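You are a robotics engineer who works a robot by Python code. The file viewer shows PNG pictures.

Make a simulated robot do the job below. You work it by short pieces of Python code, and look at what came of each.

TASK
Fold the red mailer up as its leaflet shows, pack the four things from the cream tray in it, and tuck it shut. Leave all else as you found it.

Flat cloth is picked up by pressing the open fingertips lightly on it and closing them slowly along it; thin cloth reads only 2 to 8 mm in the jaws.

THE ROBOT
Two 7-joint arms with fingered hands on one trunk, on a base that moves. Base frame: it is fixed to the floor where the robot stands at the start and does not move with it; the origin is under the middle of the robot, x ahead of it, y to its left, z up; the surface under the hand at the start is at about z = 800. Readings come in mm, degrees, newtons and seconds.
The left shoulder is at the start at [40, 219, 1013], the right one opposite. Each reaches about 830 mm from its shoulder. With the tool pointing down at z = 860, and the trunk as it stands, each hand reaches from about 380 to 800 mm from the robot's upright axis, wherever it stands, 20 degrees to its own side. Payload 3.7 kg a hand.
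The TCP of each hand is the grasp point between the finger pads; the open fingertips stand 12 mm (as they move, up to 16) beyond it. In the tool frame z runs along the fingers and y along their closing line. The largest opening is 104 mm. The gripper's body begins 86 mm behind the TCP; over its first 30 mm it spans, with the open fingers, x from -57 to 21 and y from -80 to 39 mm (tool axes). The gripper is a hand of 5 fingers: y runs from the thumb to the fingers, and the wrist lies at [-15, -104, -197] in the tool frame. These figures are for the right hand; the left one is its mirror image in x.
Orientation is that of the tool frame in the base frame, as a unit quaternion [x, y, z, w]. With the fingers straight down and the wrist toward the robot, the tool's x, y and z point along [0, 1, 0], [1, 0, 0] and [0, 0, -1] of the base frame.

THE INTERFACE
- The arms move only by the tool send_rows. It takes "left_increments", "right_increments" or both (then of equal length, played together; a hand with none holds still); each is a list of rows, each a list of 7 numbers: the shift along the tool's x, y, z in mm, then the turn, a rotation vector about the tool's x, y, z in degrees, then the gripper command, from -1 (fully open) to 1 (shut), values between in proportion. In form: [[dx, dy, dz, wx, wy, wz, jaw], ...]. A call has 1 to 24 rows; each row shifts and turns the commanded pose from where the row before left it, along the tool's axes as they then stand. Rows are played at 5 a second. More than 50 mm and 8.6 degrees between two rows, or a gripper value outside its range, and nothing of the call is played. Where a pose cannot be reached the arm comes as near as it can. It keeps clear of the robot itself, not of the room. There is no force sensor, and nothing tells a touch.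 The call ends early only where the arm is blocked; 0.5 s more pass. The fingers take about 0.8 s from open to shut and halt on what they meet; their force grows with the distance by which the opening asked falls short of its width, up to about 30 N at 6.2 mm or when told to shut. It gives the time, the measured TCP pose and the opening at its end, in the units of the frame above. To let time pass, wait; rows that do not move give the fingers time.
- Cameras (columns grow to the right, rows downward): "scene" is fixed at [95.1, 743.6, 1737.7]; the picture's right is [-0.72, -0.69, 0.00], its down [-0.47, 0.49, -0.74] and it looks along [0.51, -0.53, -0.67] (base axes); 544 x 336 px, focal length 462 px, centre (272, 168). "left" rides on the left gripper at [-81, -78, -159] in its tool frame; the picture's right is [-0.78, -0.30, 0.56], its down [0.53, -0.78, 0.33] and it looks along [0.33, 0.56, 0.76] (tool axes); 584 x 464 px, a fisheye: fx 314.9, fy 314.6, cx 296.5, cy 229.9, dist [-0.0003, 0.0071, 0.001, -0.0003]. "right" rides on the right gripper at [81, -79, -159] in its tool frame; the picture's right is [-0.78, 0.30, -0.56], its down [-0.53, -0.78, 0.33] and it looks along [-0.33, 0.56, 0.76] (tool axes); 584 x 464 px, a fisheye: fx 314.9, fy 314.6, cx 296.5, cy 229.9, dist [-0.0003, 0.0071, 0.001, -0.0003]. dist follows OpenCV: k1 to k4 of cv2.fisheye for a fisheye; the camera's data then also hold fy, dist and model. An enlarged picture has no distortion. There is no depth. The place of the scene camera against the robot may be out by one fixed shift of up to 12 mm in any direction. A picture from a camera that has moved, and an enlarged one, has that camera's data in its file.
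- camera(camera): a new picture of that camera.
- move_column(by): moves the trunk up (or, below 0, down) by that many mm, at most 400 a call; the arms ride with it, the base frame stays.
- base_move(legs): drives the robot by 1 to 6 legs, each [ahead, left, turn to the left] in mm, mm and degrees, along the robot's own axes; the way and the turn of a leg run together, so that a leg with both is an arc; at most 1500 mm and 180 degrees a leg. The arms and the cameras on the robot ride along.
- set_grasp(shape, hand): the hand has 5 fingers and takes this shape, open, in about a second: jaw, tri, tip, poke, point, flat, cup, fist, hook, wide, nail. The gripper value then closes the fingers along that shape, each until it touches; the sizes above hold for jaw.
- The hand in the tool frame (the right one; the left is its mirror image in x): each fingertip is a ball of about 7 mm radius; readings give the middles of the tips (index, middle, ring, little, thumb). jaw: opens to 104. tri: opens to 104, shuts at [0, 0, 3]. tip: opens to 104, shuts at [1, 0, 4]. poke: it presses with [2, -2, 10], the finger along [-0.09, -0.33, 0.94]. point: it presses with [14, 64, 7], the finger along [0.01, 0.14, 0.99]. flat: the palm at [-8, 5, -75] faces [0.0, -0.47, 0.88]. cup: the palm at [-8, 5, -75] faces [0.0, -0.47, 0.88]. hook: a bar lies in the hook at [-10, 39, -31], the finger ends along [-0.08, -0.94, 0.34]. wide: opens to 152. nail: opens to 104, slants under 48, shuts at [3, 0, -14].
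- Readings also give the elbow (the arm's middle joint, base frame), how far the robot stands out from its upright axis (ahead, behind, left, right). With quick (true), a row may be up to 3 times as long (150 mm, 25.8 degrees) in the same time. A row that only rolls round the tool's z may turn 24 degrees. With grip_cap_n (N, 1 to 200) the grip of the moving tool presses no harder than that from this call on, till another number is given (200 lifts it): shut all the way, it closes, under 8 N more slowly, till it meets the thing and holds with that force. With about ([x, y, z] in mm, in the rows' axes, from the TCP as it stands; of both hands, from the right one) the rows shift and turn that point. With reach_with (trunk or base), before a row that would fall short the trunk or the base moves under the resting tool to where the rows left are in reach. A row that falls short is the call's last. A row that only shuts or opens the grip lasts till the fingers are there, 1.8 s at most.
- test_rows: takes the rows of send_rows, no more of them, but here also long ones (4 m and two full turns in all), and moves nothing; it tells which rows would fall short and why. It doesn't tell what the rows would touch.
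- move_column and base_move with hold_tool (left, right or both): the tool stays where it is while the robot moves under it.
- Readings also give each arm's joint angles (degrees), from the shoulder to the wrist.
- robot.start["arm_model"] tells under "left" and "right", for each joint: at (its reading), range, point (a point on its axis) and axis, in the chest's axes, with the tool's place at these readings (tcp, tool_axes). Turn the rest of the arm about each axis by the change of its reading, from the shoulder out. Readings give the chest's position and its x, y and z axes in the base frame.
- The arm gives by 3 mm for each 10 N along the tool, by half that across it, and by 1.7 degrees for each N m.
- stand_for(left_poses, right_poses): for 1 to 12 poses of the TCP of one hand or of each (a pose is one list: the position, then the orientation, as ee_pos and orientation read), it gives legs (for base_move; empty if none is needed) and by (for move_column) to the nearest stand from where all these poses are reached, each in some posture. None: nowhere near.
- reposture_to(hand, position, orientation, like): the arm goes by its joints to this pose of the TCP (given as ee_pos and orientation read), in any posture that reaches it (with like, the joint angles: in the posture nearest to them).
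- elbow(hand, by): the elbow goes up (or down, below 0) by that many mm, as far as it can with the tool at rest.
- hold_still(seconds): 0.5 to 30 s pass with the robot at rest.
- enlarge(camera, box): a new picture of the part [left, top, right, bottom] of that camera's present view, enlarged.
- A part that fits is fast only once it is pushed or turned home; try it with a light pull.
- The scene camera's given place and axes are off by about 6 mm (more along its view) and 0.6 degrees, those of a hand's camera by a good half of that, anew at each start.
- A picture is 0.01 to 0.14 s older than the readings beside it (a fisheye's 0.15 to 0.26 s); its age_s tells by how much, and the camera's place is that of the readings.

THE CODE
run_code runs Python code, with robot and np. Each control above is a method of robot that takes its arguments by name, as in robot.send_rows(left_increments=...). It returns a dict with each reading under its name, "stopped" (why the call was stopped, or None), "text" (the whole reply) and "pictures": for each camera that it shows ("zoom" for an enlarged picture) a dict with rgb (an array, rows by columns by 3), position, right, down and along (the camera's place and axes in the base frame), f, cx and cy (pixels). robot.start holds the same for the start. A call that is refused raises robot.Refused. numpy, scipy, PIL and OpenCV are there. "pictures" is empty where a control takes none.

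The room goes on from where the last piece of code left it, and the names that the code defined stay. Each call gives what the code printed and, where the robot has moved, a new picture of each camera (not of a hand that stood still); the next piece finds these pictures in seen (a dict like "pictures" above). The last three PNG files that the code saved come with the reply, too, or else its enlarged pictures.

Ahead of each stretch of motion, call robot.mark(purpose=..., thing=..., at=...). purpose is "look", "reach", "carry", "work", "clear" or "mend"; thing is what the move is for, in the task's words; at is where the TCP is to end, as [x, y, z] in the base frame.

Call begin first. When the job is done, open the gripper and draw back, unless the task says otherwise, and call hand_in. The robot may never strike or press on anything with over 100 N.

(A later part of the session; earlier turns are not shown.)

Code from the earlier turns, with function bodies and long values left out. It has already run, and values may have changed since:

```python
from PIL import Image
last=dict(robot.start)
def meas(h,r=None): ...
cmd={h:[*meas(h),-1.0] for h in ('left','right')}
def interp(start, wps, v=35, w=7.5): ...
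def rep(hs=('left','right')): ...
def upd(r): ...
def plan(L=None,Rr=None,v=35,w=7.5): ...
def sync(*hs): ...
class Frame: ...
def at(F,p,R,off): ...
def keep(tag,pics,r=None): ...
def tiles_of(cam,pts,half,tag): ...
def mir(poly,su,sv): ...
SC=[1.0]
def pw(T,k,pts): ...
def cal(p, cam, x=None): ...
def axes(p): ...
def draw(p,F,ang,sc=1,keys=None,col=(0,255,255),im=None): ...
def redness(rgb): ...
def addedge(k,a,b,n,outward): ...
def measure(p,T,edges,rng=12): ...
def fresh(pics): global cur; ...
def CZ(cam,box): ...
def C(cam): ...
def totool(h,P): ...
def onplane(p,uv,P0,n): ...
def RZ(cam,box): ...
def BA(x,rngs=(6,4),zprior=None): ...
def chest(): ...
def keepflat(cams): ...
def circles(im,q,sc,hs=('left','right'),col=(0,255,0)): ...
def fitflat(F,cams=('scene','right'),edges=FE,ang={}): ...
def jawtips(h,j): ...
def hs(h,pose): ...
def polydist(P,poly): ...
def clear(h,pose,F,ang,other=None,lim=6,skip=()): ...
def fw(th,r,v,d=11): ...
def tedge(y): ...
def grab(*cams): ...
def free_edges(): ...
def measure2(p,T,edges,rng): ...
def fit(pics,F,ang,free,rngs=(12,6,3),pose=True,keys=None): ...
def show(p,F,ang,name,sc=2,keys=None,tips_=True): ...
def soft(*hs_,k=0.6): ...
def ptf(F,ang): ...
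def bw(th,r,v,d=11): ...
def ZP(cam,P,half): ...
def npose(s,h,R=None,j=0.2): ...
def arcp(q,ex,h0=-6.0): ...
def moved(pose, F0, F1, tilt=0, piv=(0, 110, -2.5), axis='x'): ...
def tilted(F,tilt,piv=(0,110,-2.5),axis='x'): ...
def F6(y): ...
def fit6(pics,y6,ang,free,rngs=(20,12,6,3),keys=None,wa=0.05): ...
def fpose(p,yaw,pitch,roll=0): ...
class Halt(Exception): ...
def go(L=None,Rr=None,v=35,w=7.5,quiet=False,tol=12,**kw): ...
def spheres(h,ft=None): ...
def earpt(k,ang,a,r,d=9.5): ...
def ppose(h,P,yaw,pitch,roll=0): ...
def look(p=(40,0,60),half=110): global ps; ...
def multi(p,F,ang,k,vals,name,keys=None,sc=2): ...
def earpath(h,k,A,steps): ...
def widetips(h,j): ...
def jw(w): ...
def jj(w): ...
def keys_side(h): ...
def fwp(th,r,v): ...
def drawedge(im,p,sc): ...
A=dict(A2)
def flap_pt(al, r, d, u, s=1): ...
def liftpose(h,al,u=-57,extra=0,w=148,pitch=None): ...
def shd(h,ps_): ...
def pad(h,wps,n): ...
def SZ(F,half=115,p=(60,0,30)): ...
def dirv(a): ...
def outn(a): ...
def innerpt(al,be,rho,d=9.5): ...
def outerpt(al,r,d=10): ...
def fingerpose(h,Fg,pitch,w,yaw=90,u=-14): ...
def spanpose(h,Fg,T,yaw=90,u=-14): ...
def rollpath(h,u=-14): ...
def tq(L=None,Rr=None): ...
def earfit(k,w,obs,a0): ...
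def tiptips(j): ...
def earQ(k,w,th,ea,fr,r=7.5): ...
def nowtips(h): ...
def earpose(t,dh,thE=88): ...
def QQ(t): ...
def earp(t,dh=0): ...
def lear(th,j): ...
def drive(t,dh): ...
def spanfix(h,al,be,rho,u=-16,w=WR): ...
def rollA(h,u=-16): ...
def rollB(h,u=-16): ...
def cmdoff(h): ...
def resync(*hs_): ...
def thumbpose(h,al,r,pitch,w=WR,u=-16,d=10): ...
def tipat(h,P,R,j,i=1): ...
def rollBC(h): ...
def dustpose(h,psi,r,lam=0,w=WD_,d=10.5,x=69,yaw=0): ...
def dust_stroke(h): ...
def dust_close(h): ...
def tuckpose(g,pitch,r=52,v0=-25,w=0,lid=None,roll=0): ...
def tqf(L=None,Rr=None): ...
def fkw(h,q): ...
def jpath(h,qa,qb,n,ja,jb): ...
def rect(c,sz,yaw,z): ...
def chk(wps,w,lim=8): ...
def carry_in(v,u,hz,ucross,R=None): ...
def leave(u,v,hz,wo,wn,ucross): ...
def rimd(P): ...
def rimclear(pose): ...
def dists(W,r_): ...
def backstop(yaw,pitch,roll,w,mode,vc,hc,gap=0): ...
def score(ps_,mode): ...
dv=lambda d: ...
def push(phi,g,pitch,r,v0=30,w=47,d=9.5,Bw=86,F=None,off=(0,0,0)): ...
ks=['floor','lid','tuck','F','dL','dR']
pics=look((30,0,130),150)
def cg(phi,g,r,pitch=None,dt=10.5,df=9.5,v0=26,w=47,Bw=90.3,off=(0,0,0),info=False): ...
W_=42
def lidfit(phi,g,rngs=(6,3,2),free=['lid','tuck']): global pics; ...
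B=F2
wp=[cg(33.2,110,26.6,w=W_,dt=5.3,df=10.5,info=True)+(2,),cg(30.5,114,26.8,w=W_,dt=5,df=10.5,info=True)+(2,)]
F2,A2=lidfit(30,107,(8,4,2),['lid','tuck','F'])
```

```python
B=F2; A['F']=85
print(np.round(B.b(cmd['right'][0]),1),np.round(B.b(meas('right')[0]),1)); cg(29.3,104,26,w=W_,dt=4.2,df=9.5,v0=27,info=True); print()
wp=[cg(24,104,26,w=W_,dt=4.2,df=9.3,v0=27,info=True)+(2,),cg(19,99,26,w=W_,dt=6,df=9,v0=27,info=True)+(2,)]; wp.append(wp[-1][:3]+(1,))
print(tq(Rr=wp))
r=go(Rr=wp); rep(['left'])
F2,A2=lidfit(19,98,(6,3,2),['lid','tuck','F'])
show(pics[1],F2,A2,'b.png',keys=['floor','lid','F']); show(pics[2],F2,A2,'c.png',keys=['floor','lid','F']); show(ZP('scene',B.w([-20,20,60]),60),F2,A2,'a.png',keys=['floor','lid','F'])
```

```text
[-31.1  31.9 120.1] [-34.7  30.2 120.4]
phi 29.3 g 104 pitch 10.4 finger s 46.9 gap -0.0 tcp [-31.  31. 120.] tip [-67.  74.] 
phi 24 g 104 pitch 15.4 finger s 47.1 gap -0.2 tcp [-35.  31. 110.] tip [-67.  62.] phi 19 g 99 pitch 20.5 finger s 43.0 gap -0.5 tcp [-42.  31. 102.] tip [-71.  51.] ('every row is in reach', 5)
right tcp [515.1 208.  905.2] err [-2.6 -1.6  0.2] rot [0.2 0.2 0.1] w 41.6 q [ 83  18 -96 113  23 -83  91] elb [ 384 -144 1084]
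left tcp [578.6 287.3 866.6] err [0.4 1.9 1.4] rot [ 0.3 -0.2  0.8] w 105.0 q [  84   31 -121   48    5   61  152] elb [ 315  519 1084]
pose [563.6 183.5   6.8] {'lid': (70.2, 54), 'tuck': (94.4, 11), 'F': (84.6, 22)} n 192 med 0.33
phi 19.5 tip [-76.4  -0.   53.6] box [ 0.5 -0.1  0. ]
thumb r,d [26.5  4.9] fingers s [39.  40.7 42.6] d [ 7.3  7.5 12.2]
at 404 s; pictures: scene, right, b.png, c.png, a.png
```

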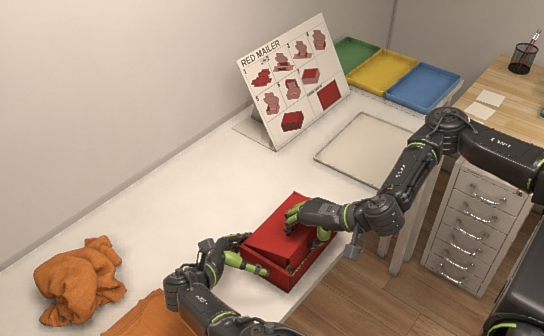

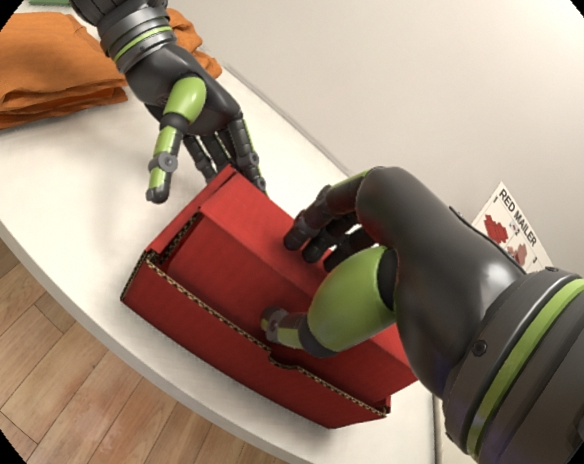

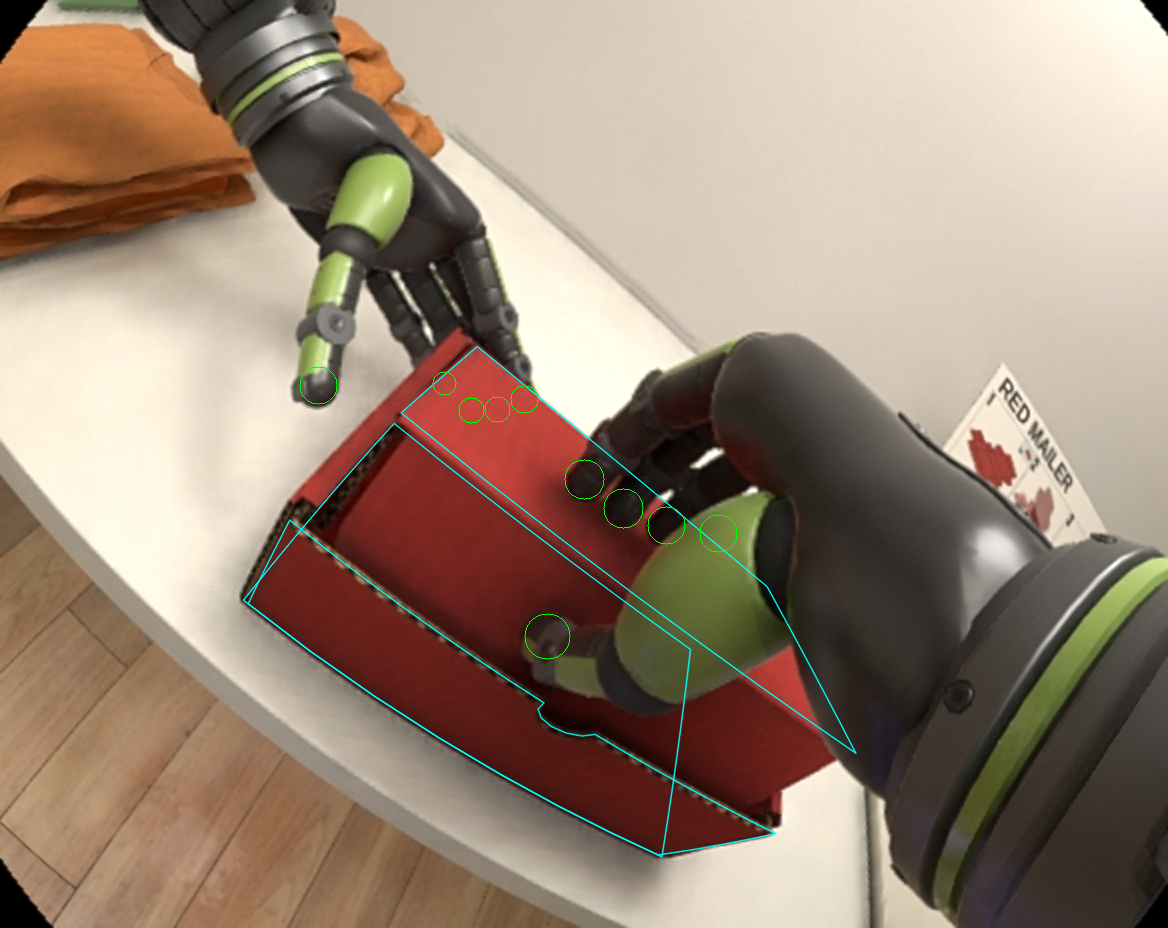

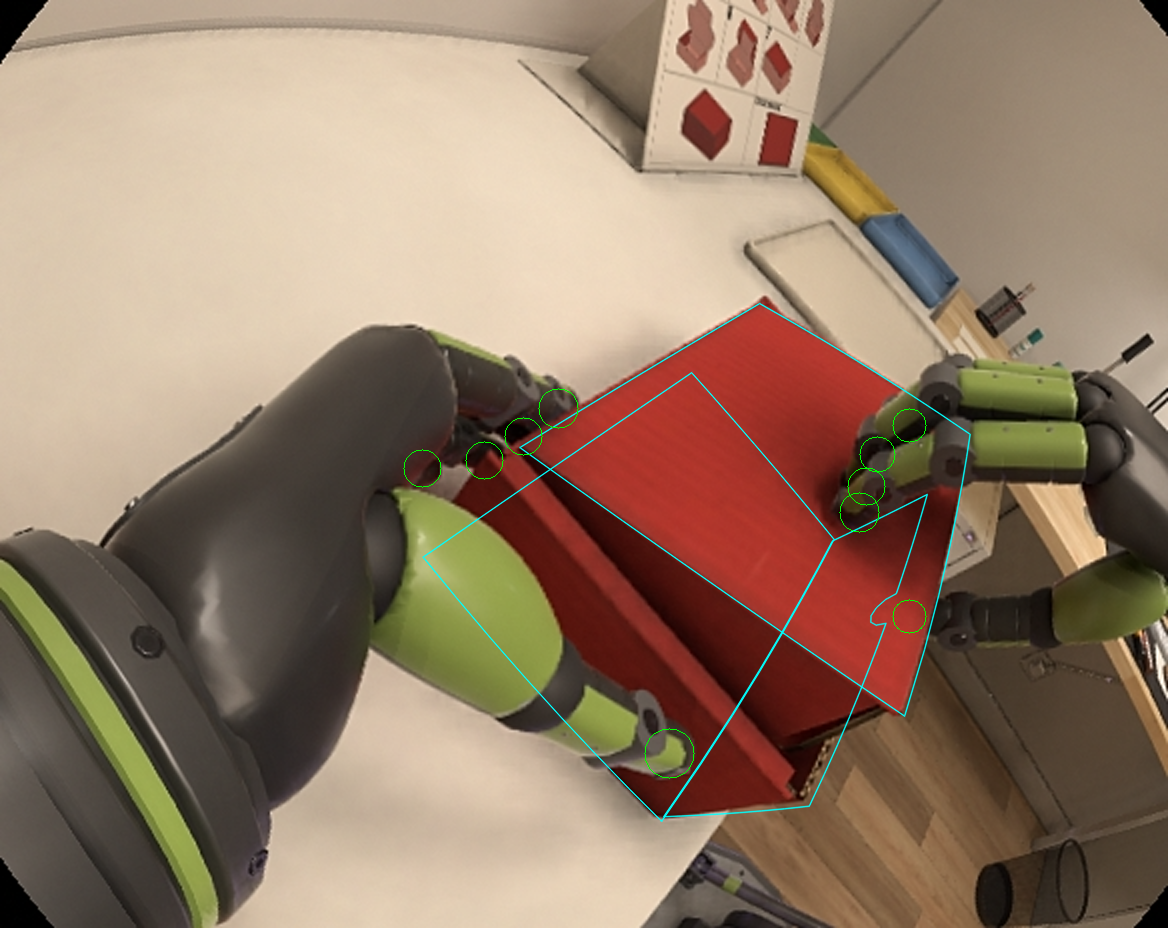

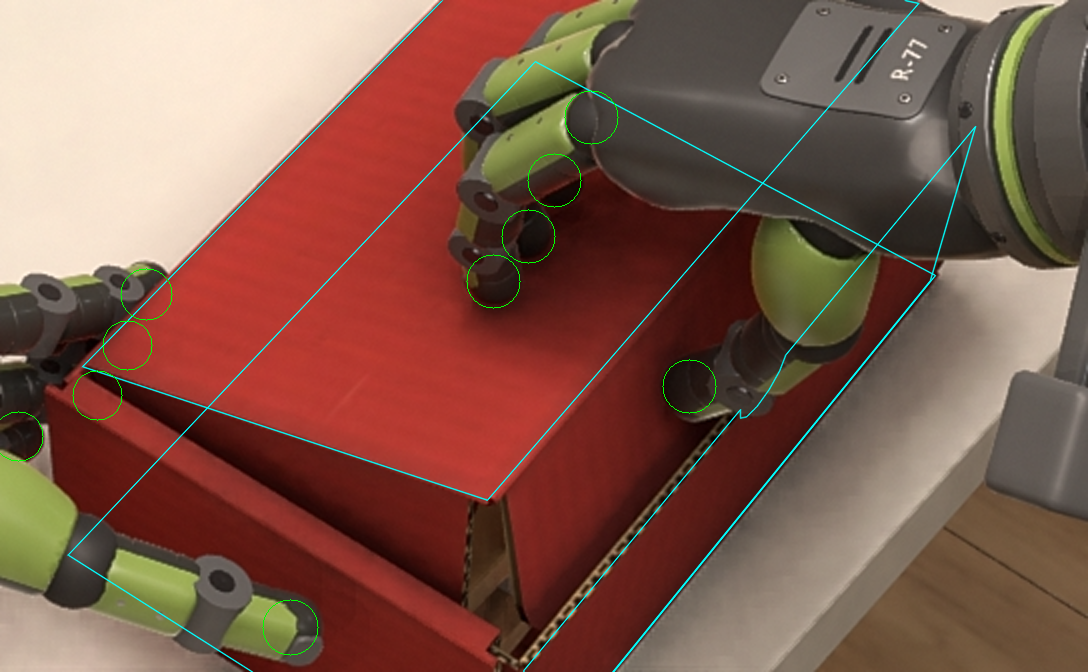

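```python
B=F2
def fp(phi,s,pitch,df=8,v0=26.5,w=W_,info=True):
    T=ptf(B,{**A,'lid':180-phi-A['B']}); P=pw(T,'lid',[[276.5-s/SC[0],v0/SC[0],-df]])[0]; ft=widetips('right',jw(w)); m=(ft[0]+ft[1])/2; R=B.ori(0,pitch,0)
    if info: print(phi,'tcp',np.round(B.b(P-R.apply(m))),'thumb',np.round(B.b(P+R.apply(ft[4]-m))))
    return (P-R.apply(m),R,jw(w))
print(np.round(B.b(cmd['right'][0]),1)); fp(19.3,42.5,20.5)
wp=[fp(14.5,41,10)+(2,),fp(7.5,40,1,df=7.5)+(2,),fp(0.5,40,-6,df=7)+(3,)]; wp.append(wp[-1][:3]+(1,))
print(tq(Rr=wp))
robot.mark(purpose='work',thing='lid of the red mailer (press it home)',at=list(map(float,wp[-1][0])))
r=go(Rr=wp); rep(['left'])
pics=look((0,0,60),130)
F2,A2=fit(pics,B,{**A,'lid':88,'tuck':90},['lid','F','B'],keys=['floor','B','lid','oR','F','oL'],rngs=(6,3,2)); print('phi',180-A2['B']-A2['lid'])
show(pics[1],F2,A2,'b.png',keys=['lid']); show(pics[2],F2,A2,'c.png',keys=['lid']); show(ZP('scene',B.w([-20,20,60]),60),F2,A2,'a.png',keys=['lid'])
```

```text
[-42.4  31.2 101.9]
19.3 tcp [-43.  25. 102.] thumb [-69.  21.  89.]
14.5 tcp [-48.  25. 100.] thumb [-75.  21.  92.]
7.5 tcp [-52.  25.  93.] thumb [-80.  20.  90.]
0.5 tcp [-53.  25.  85.] thumb [-81.  21.  85.]
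('every row is in reach', 8)
right tcp [507.5 201.1 886.4] err [-0.9 -0.9 -1.3] rot [ 0.2 -0.1  0. ] w 42.9 q [ 85  15 -89  98  56 -80  74] elb [ 389 -127 1095]
left tcp [576.2 286.6 865. ] err [-2.   1.2 -0.2] rot [0.3 0.1 0.1] w 104.4 q [  84   31 -121   48    5   62  152] elb [ 315  519 1084]
pose [559.7 180.3   8.3] {'lid': (86.4, 41), 'F': (87.0, 27), 'B': (89.8, 34)} n 157 med 0.29
phi 3.7968295194219337
at 406 s; pictures: scene, right, b.png, c.png, a.png
```

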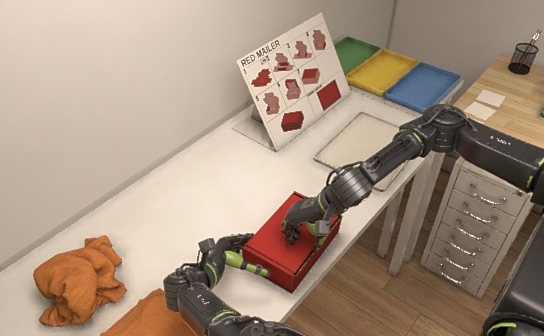

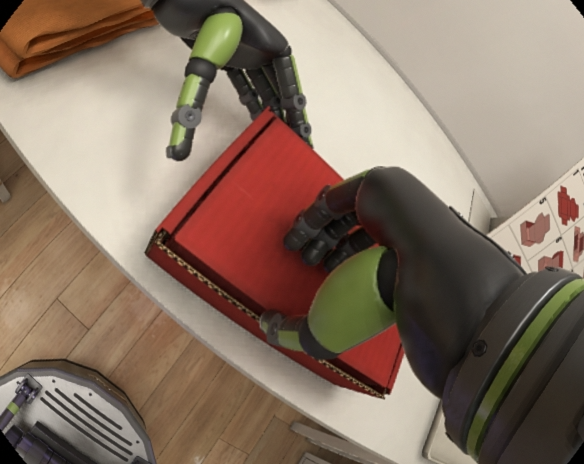

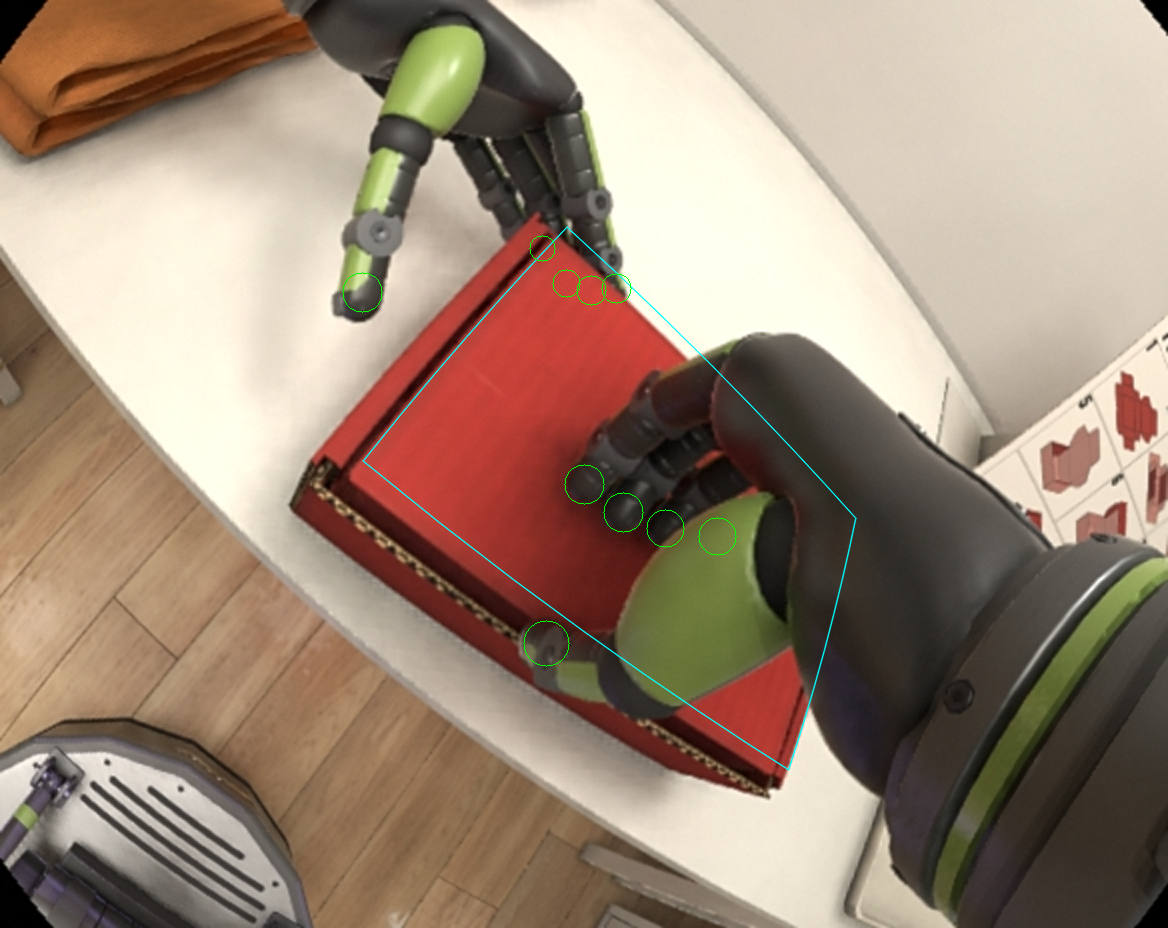

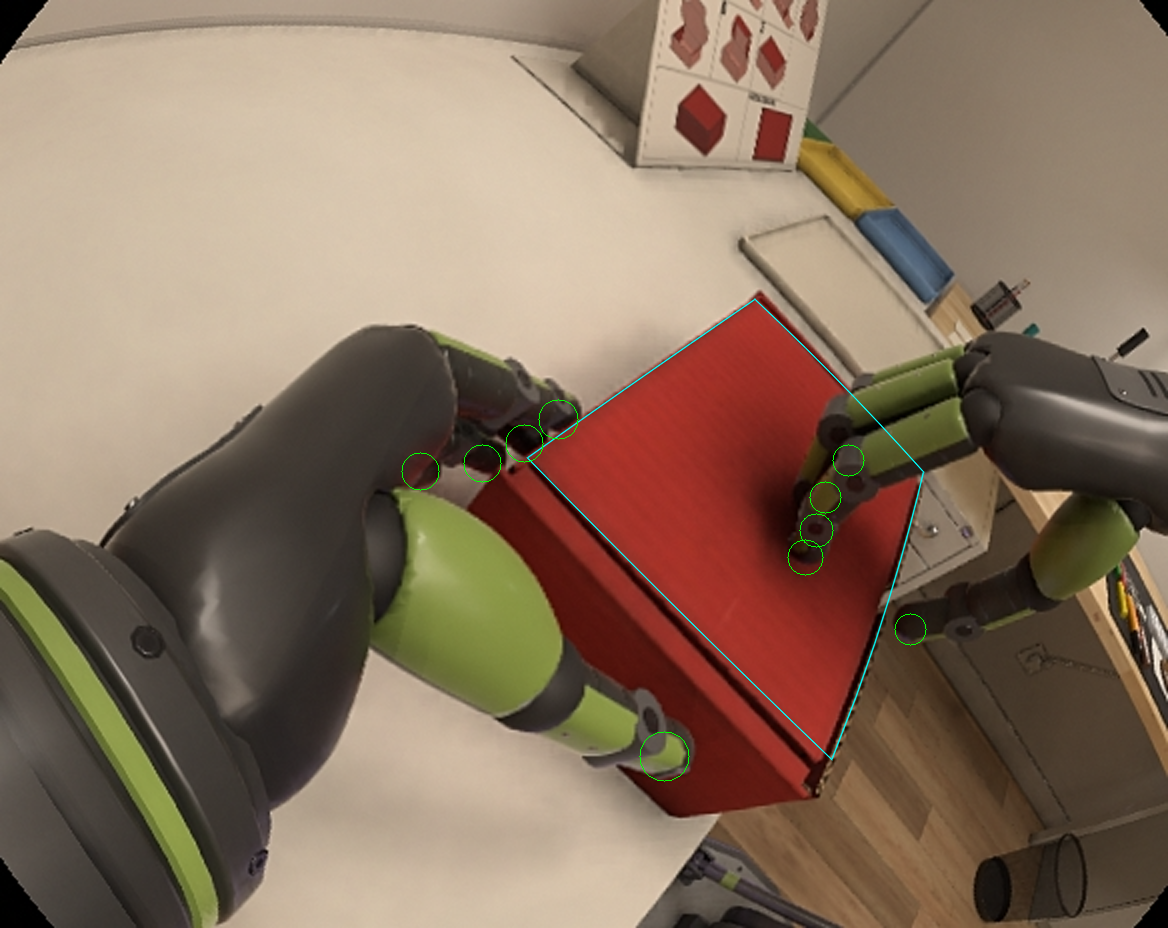

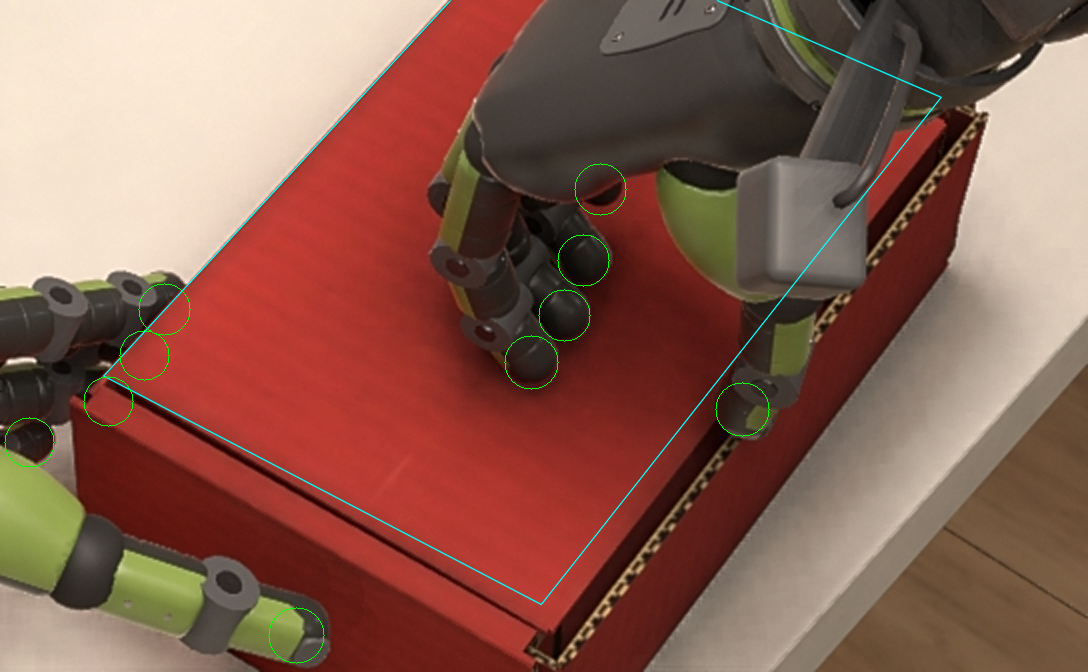

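```python
zl=ZP('left',B.w([-50,100,72]),55); Image.fromarray(zl['rgb']).resize((876,876),Image.BICUBIC).save('a.png')
p0=cmd['right'][0].copy()
r=go(Rr=[(p0+[0,0,-4],None,None,2),(p0+[0,0,-4],None,None,2)]); rep(['left'])
pics=look((0,0,60),130)
zl=ZP('left',B.w([-50,100,72]),55); Image.fromarray(zl['rgb']).resize((876,876),Image.BICUBIC).save('b.png')
zs=ZP('scene',B.w([-20,20,60]),60); Image.fromarray(zs['rgb']).resize((1088,672),Image.BICUBIC).save('c.png')
print(last['right_fingertips'])
```

```text
right tcp [508.6 201.6 884.3] err [ 0.2 -0.4  0.6] rot [ 0.3 -0.3 -0.2] w 41.3 q [ 85  15 -89  97  55 -80  74] elb [ 391 -126 1092]
left tcp [576.  286.3 865.3] err [-2.2  0.9  0.1] rot [0.3 0.1 0.1] w 104.4 q [  84   31 -121   48    5   62  152] elb [ 311  519 1081]
[[5.4, 25.6, 4.2], [-11.3, 27.6, 3.7], [-28.0, 29.8, 0.4], [-42.0, 30.9, -11.9], [0.3, -27.6, 1.9]]
at 407 s; pictures: scene, a.png, b.png, c.png
```

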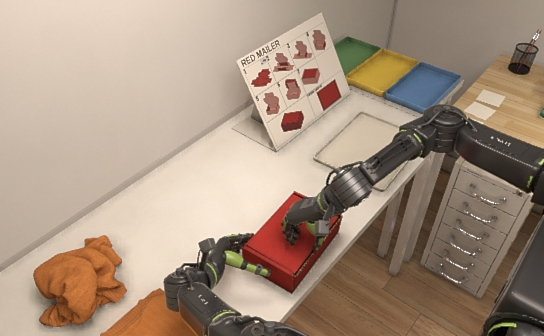

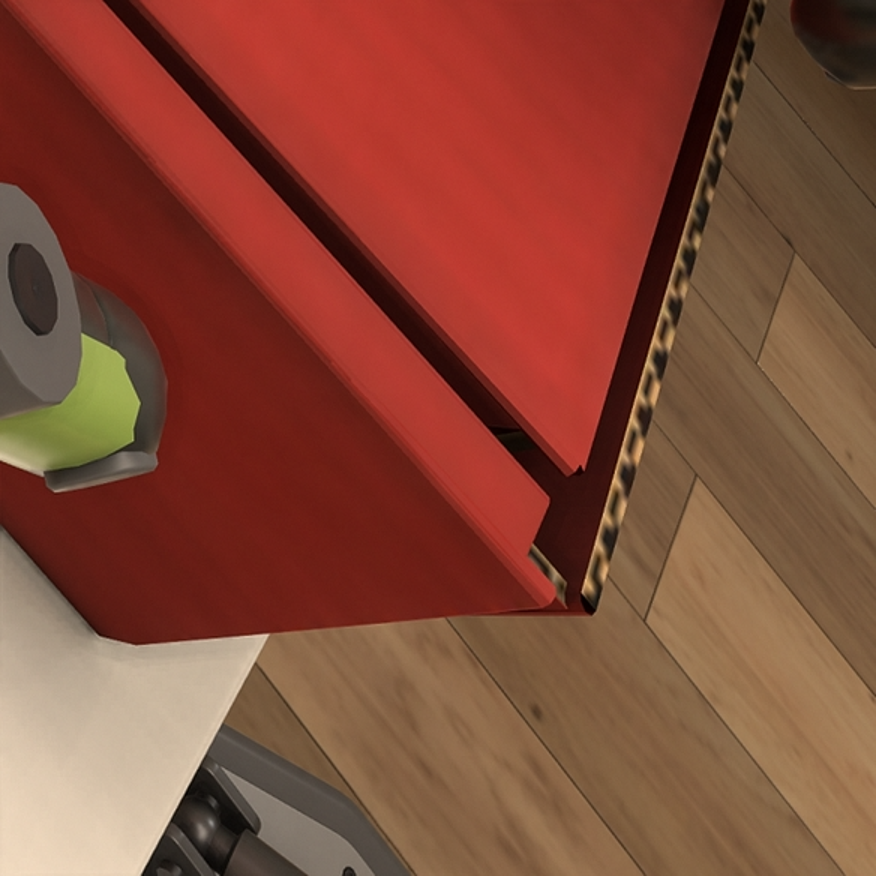

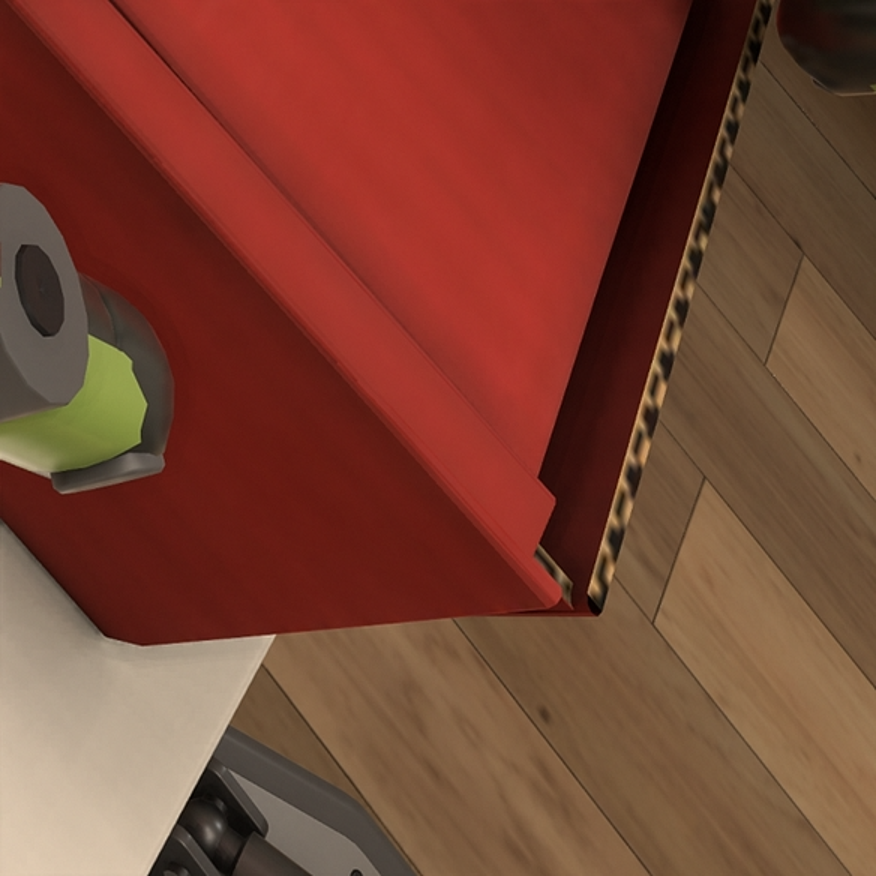

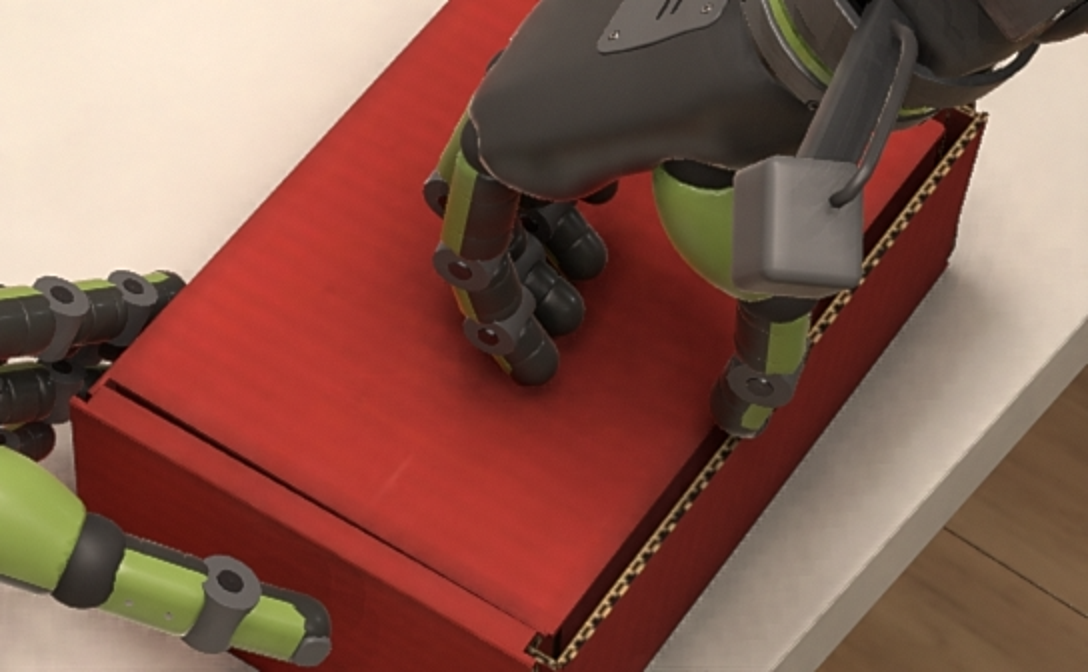

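```python
pics=look((0,0,60),130)
Ac={**A,'lid':90,'tuck':90}
F2,A2=fit(pics,F2,Ac,['lid','F','B'],keys=['floor','B','lid','oR','F','oL'],rngs=(6,3,2)); print('phi',180-A2['B']-A2['lid'])
B=F2
def thp(u,v,h,pitch,w=W_):
    R=B.ori(0,pitch,0); return (B.w([u,v,h])-R.apply(widetips('right',jw(w))[4]),R,jw(w))
print(np.round(B.b(cmd['right'][0]+cmd['right'][1].apply(widetips('right',jw(W_))[4])),1))
wp=[(cmd['right'][0]+[0,0,9],None,None,2),thp(-92,34,80,12)+(2,),thp(-92,36,58,29)+(2,),thp(-90,36,58,29)+(2,)]
print(tq(Rr=wp))
for q in interp(cmd['right'],wp): print(np.round(B.b(q[0])),clear('right',q,B,{**A2,'F':85},lim=8))
robot.mark(purpose='reach',thing='front wall of the red mailer',at=list(map(float,wp[-1][0])))
r=go(Rr=wp,w=8.4)
pics=look((0,0,60),130)
F2,A2=fit(pics,B,A2,['lid','F','B'],keys=['floor','B','lid','oR','F','oL'],rngs=(6,3,2)); print('phi',180-A2['B']-A2['lid'])
zl=ZP('left',B.w([-50,100,72]),55); Image.fromarray(zl['rgb']).resize((876,876),Image.BICUBIC).save('b.png')
show(ZP('scene',B.w([-20,20,60]),60),F2,A2,'c.png',keys=['floor','F']); show(pics[1],F2,A2,'a.png',keys=['floor','F','lid'])
```

```text
pose [560.2 180.3   8.5] {'lid': (77.5, 38), 'F': (85.8, 50), 'B': (90.3, 39)} n 208 med 0.25
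phi 12.11335547459936
[-77.   25.6  81. ]
('every row is in reach', 10)
[-48.  29.  85.] F/thumb40:8 lid/index2:-8 tuck/thumb40:1
[-48.  29.  90.] lid/index1:-7 tuck/thumb40:2
[-54.  32.  89.] lid/index1:-7 tuck/thumb40:7
[-59.  35.  89.] lid/ring20:-7
[-64.  38.  89.] lid/ring20:-7
[-66.  39.  84.] F/thumb40:7 lid/index1:-7
[-67.  39.  79.] F/thumb40:7 lid/middle11:-7
[-68.  40.  74.] F/thumb40:8 lid/ring21:-7
[-67.  40.  74.] F/thumb40:7 lid/ring21:-7
[-66.  40.  74.] F/thumb40:6 lid/ring21:-7
right tcp [488.7 208.8 876.5] err [-0.2 -1.  -0.9] rot [ 0.1 -0.1 -0.1] w 42.8 q [  79   18 -103  119    6  -87   99] elb [ 384 -141 1053]
pose [560.9 180.2   8.4] {'lid': (79.2, 42), 'F': (86.2, 23), 'B': (90.8, 38)} n 184 med 0.31
phi 9.994812262999375
at 409 s; pictures: scene, right, b.png, c.png, a.png
```

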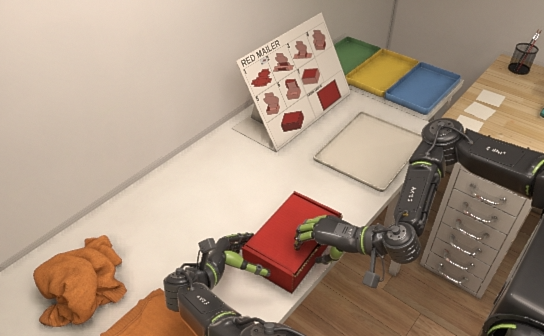

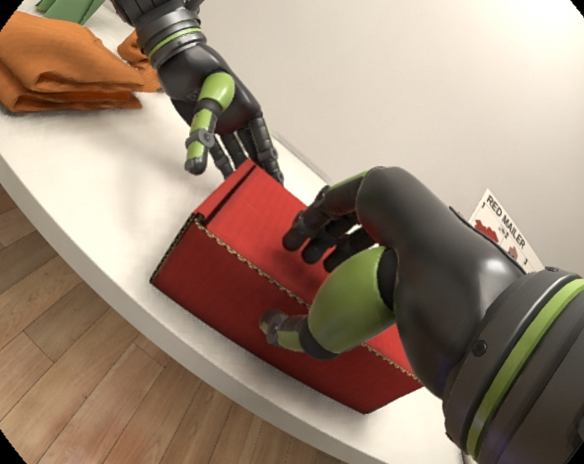

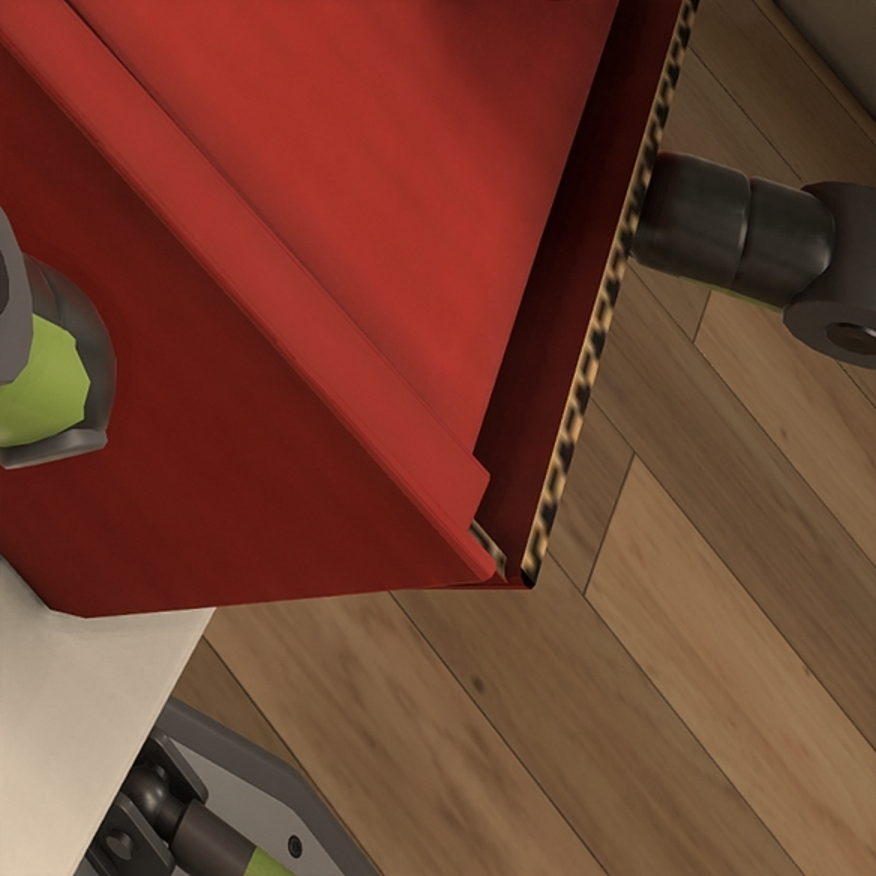

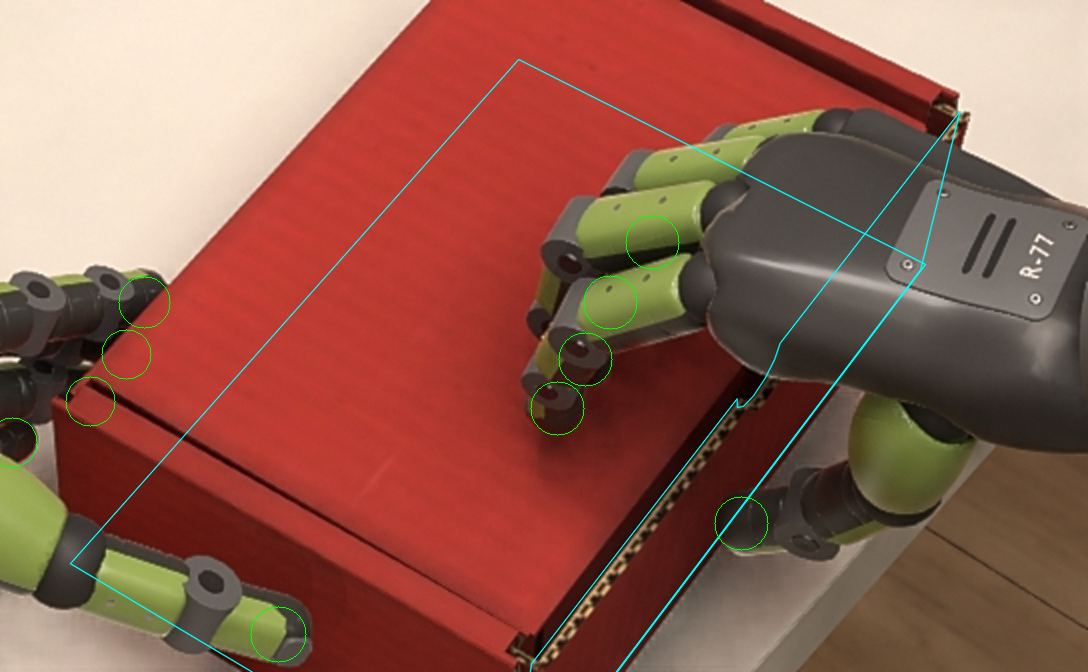

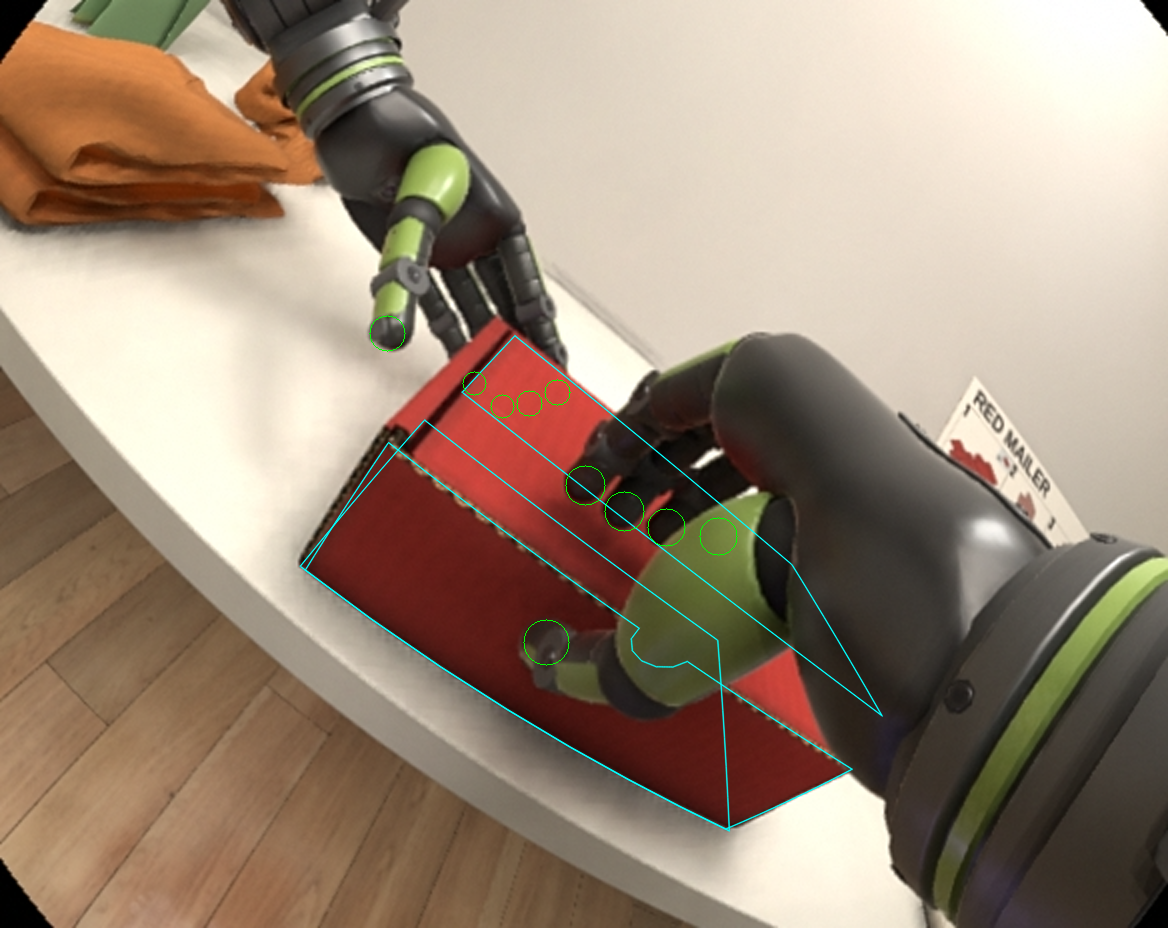

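```python
wp=[thp(-82,38,58,29)+(1,),thp(-71,38,58,29)+(4,),thp(-71,38,58,29)+(2,)]
robot.mark(purpose='work',thing='front wall of the red mailer (press it against the tuck)',at=list(map(float,wp[-1][0])))
r=go(Rr=wp); rep(['left'])
pics=look((0,0,60),130)
Ac={**A,'lid':90,'tuck':90,'F':89}
F2,A2=fit(pics,B,Ac,['F','B'],keys=['floor','B','oR','F','oL'],rngs=(8,4,2))
zl=ZP('left',B.w([-50,100,72]),55); Image.fromarray(zl['rgb']).resize((876,876),Image.BICUBIC).save('b.png')
show(ZP('scene',B.w([-20,20,60]),60),F2,A2,'c.png',keys=['floor','F'])
```

```text
right tcp [506.6 213.9 876.3] err [-0.8 -0.6 -1.1] rot [ 0.2 -0.   0.1] w 41.5 q [  79   17 -103  115    7  -83   98] elb [ 382 -141 1059]
left tcp [578.6 285.9 867. ] err [0.4 0.5 1.8] rot [ 0.3 -0.   0.6] w 105.5 q [  85   31 -121   49    5   61  152] elb [ 312  520 1083]
pose [564.  181.3   8.6] {'F': (86.5, 23), 'B': (89.8, 39)} n 140 med 0.27
at 410 s; pictures: scene, right, b.png, c.png
```

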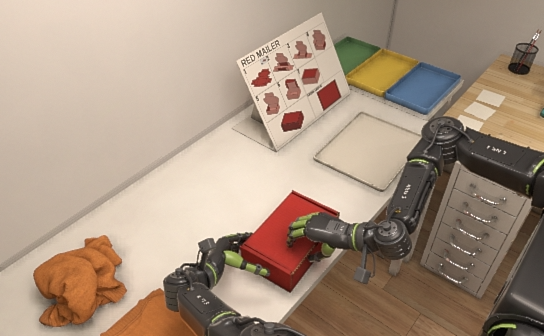

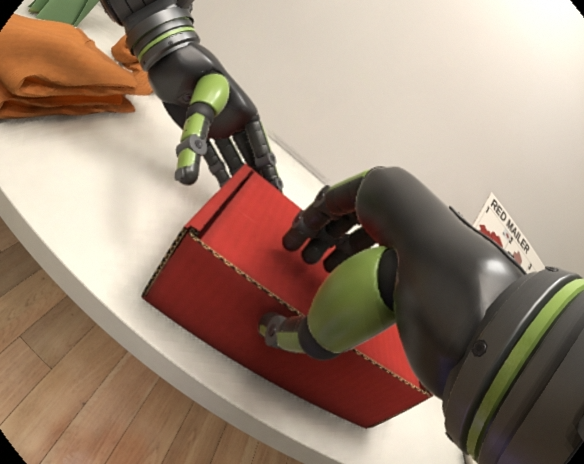

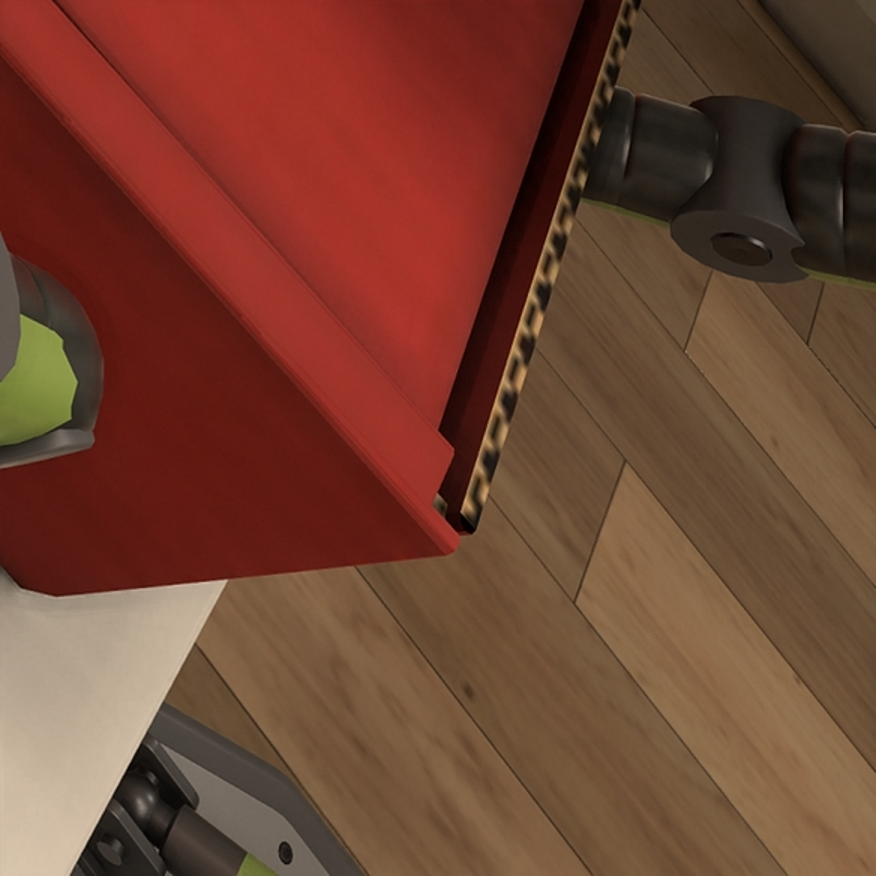

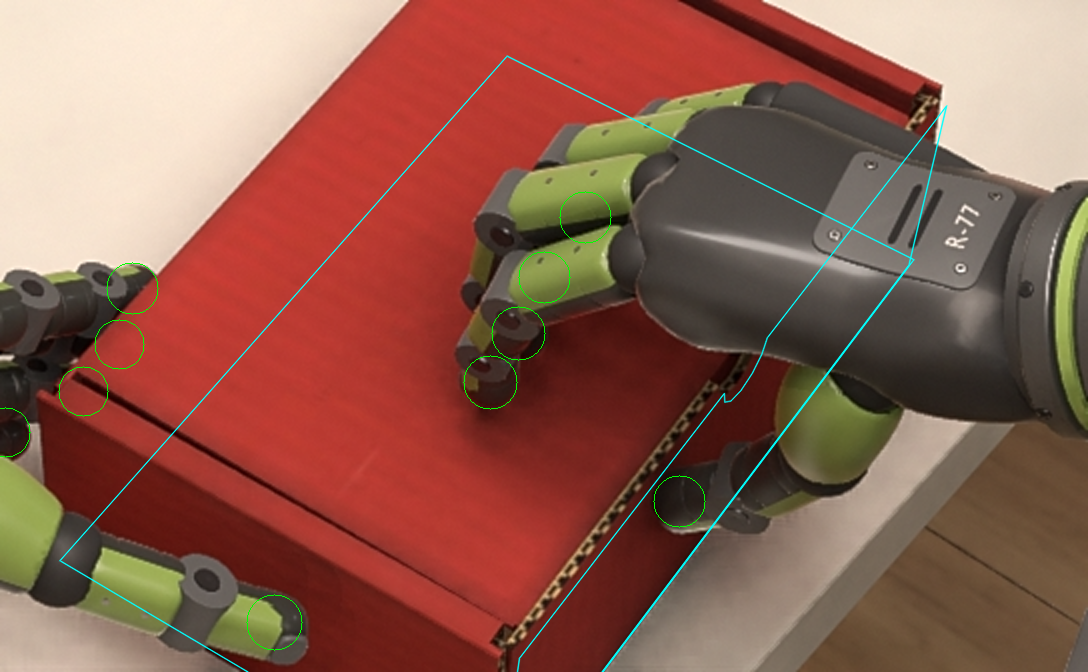

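```python
B=F2; Ac={**A,'lid':91,'tuck':90,'F':90,'B':90}
l0=cmd['left'][0].copy(); RL=cmd['left'][1]
Lp=[(l0+dv([9,3,0]),RL,None,1),(l0+dv([14,40,14]),RL,jw(112),2),(l0+dv([0,90,60]),B.ori(-32,-4,-60),jw(135),2),(l0+dv([-30,130,120]),B.ori(-26,0,-55),-1,3)]
Rp=[thp(-88,38,61,29)+(1,),thp(-108,30,100,24,w=56)+(2,),(B.w([-95,-15,165]),B.ori(0,16,0),jw(110),2),(B.w([-100,-80,205]),B.ori(0,10,0),-1,3)]
print(tq(L=Lp,Rr=Rp))
P,n=plan(Lp,Rp)
for a,b in zip(P['left'],P['right']): print(np.round(B.b(a[0])),np.round(B.b(b[0])),clear('left',a,B,Ac,b,lim=6),'|',clear('right',b,B,Ac,lim=6))
```

```text
('every row is in reach', 8)
[ 38. 104.  62.] [-64.  42.  77.] B/index0:5 | 
[ 41. 122.  69.] [-70.  38.  97.]  | 
[ 43. 141.  76.] [-76.  35. 117.]  | 
[ 36. 166.  99.] [-86.  10. 141.]  | 
[ 29. 191. 122.] [-95. -15. 165.]  | 
[ 19. 204. 142.] [-97. -37. 178.]  | 
[  9. 217. 162.] [-98. -58. 192.]  | 
[ -1. 231. 182.] [-100.  -80.  205.]  |
at 410 s; pictures: scene
```

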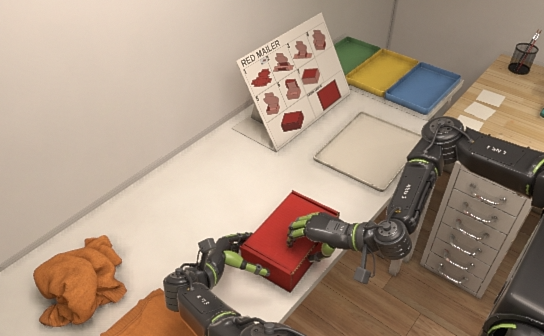

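```python
robot.mark(purpose='clear',thing='red mailer',at=list(map(float,Rp[-1][0])))
r=go(L=Lp,Rr=Rp)
upd(robot.hold_still(seconds=2))
pics=look((0,0,50),120)
zs=ZP('scene',B.w([0,0,45]),62); zr=ZP('right',B.w([-10,0,65]),110); zl=ZP('left',B.w([0,0,60]),90)
Image.fromarray(zs['rgb']).resize((1088,672),Image.BICUBIC).save('a.png')
for p,n in [(zr,'b.png'),(zl,'c.png')]: Image.fromarray(p['rgb']).resize((p['rgb'].shape[1]*2,p['rgb'].shape[0]*2),Image.BICUBIC).save(n)
```

```text
left tcp [527.9 407.4 986. ] err [-1.2 -2.   0.8] rot [0.2 0.2 0.2] w 151.7 q [ 116   63 -132   87   -8   40  162] elb [ 173  639 1180]
right tcp [ 477.4   86.2 1007.9] err [ 0.3 -1.1 -0.2] rot [ 0.1 -0.1  0. ] w 151.3 q [ 97  41 -84 128  56 -83  76] elb [ 338 -264 1150]
at 415 s; pictures: scene, right, left, a.png, b.png, c.png
```

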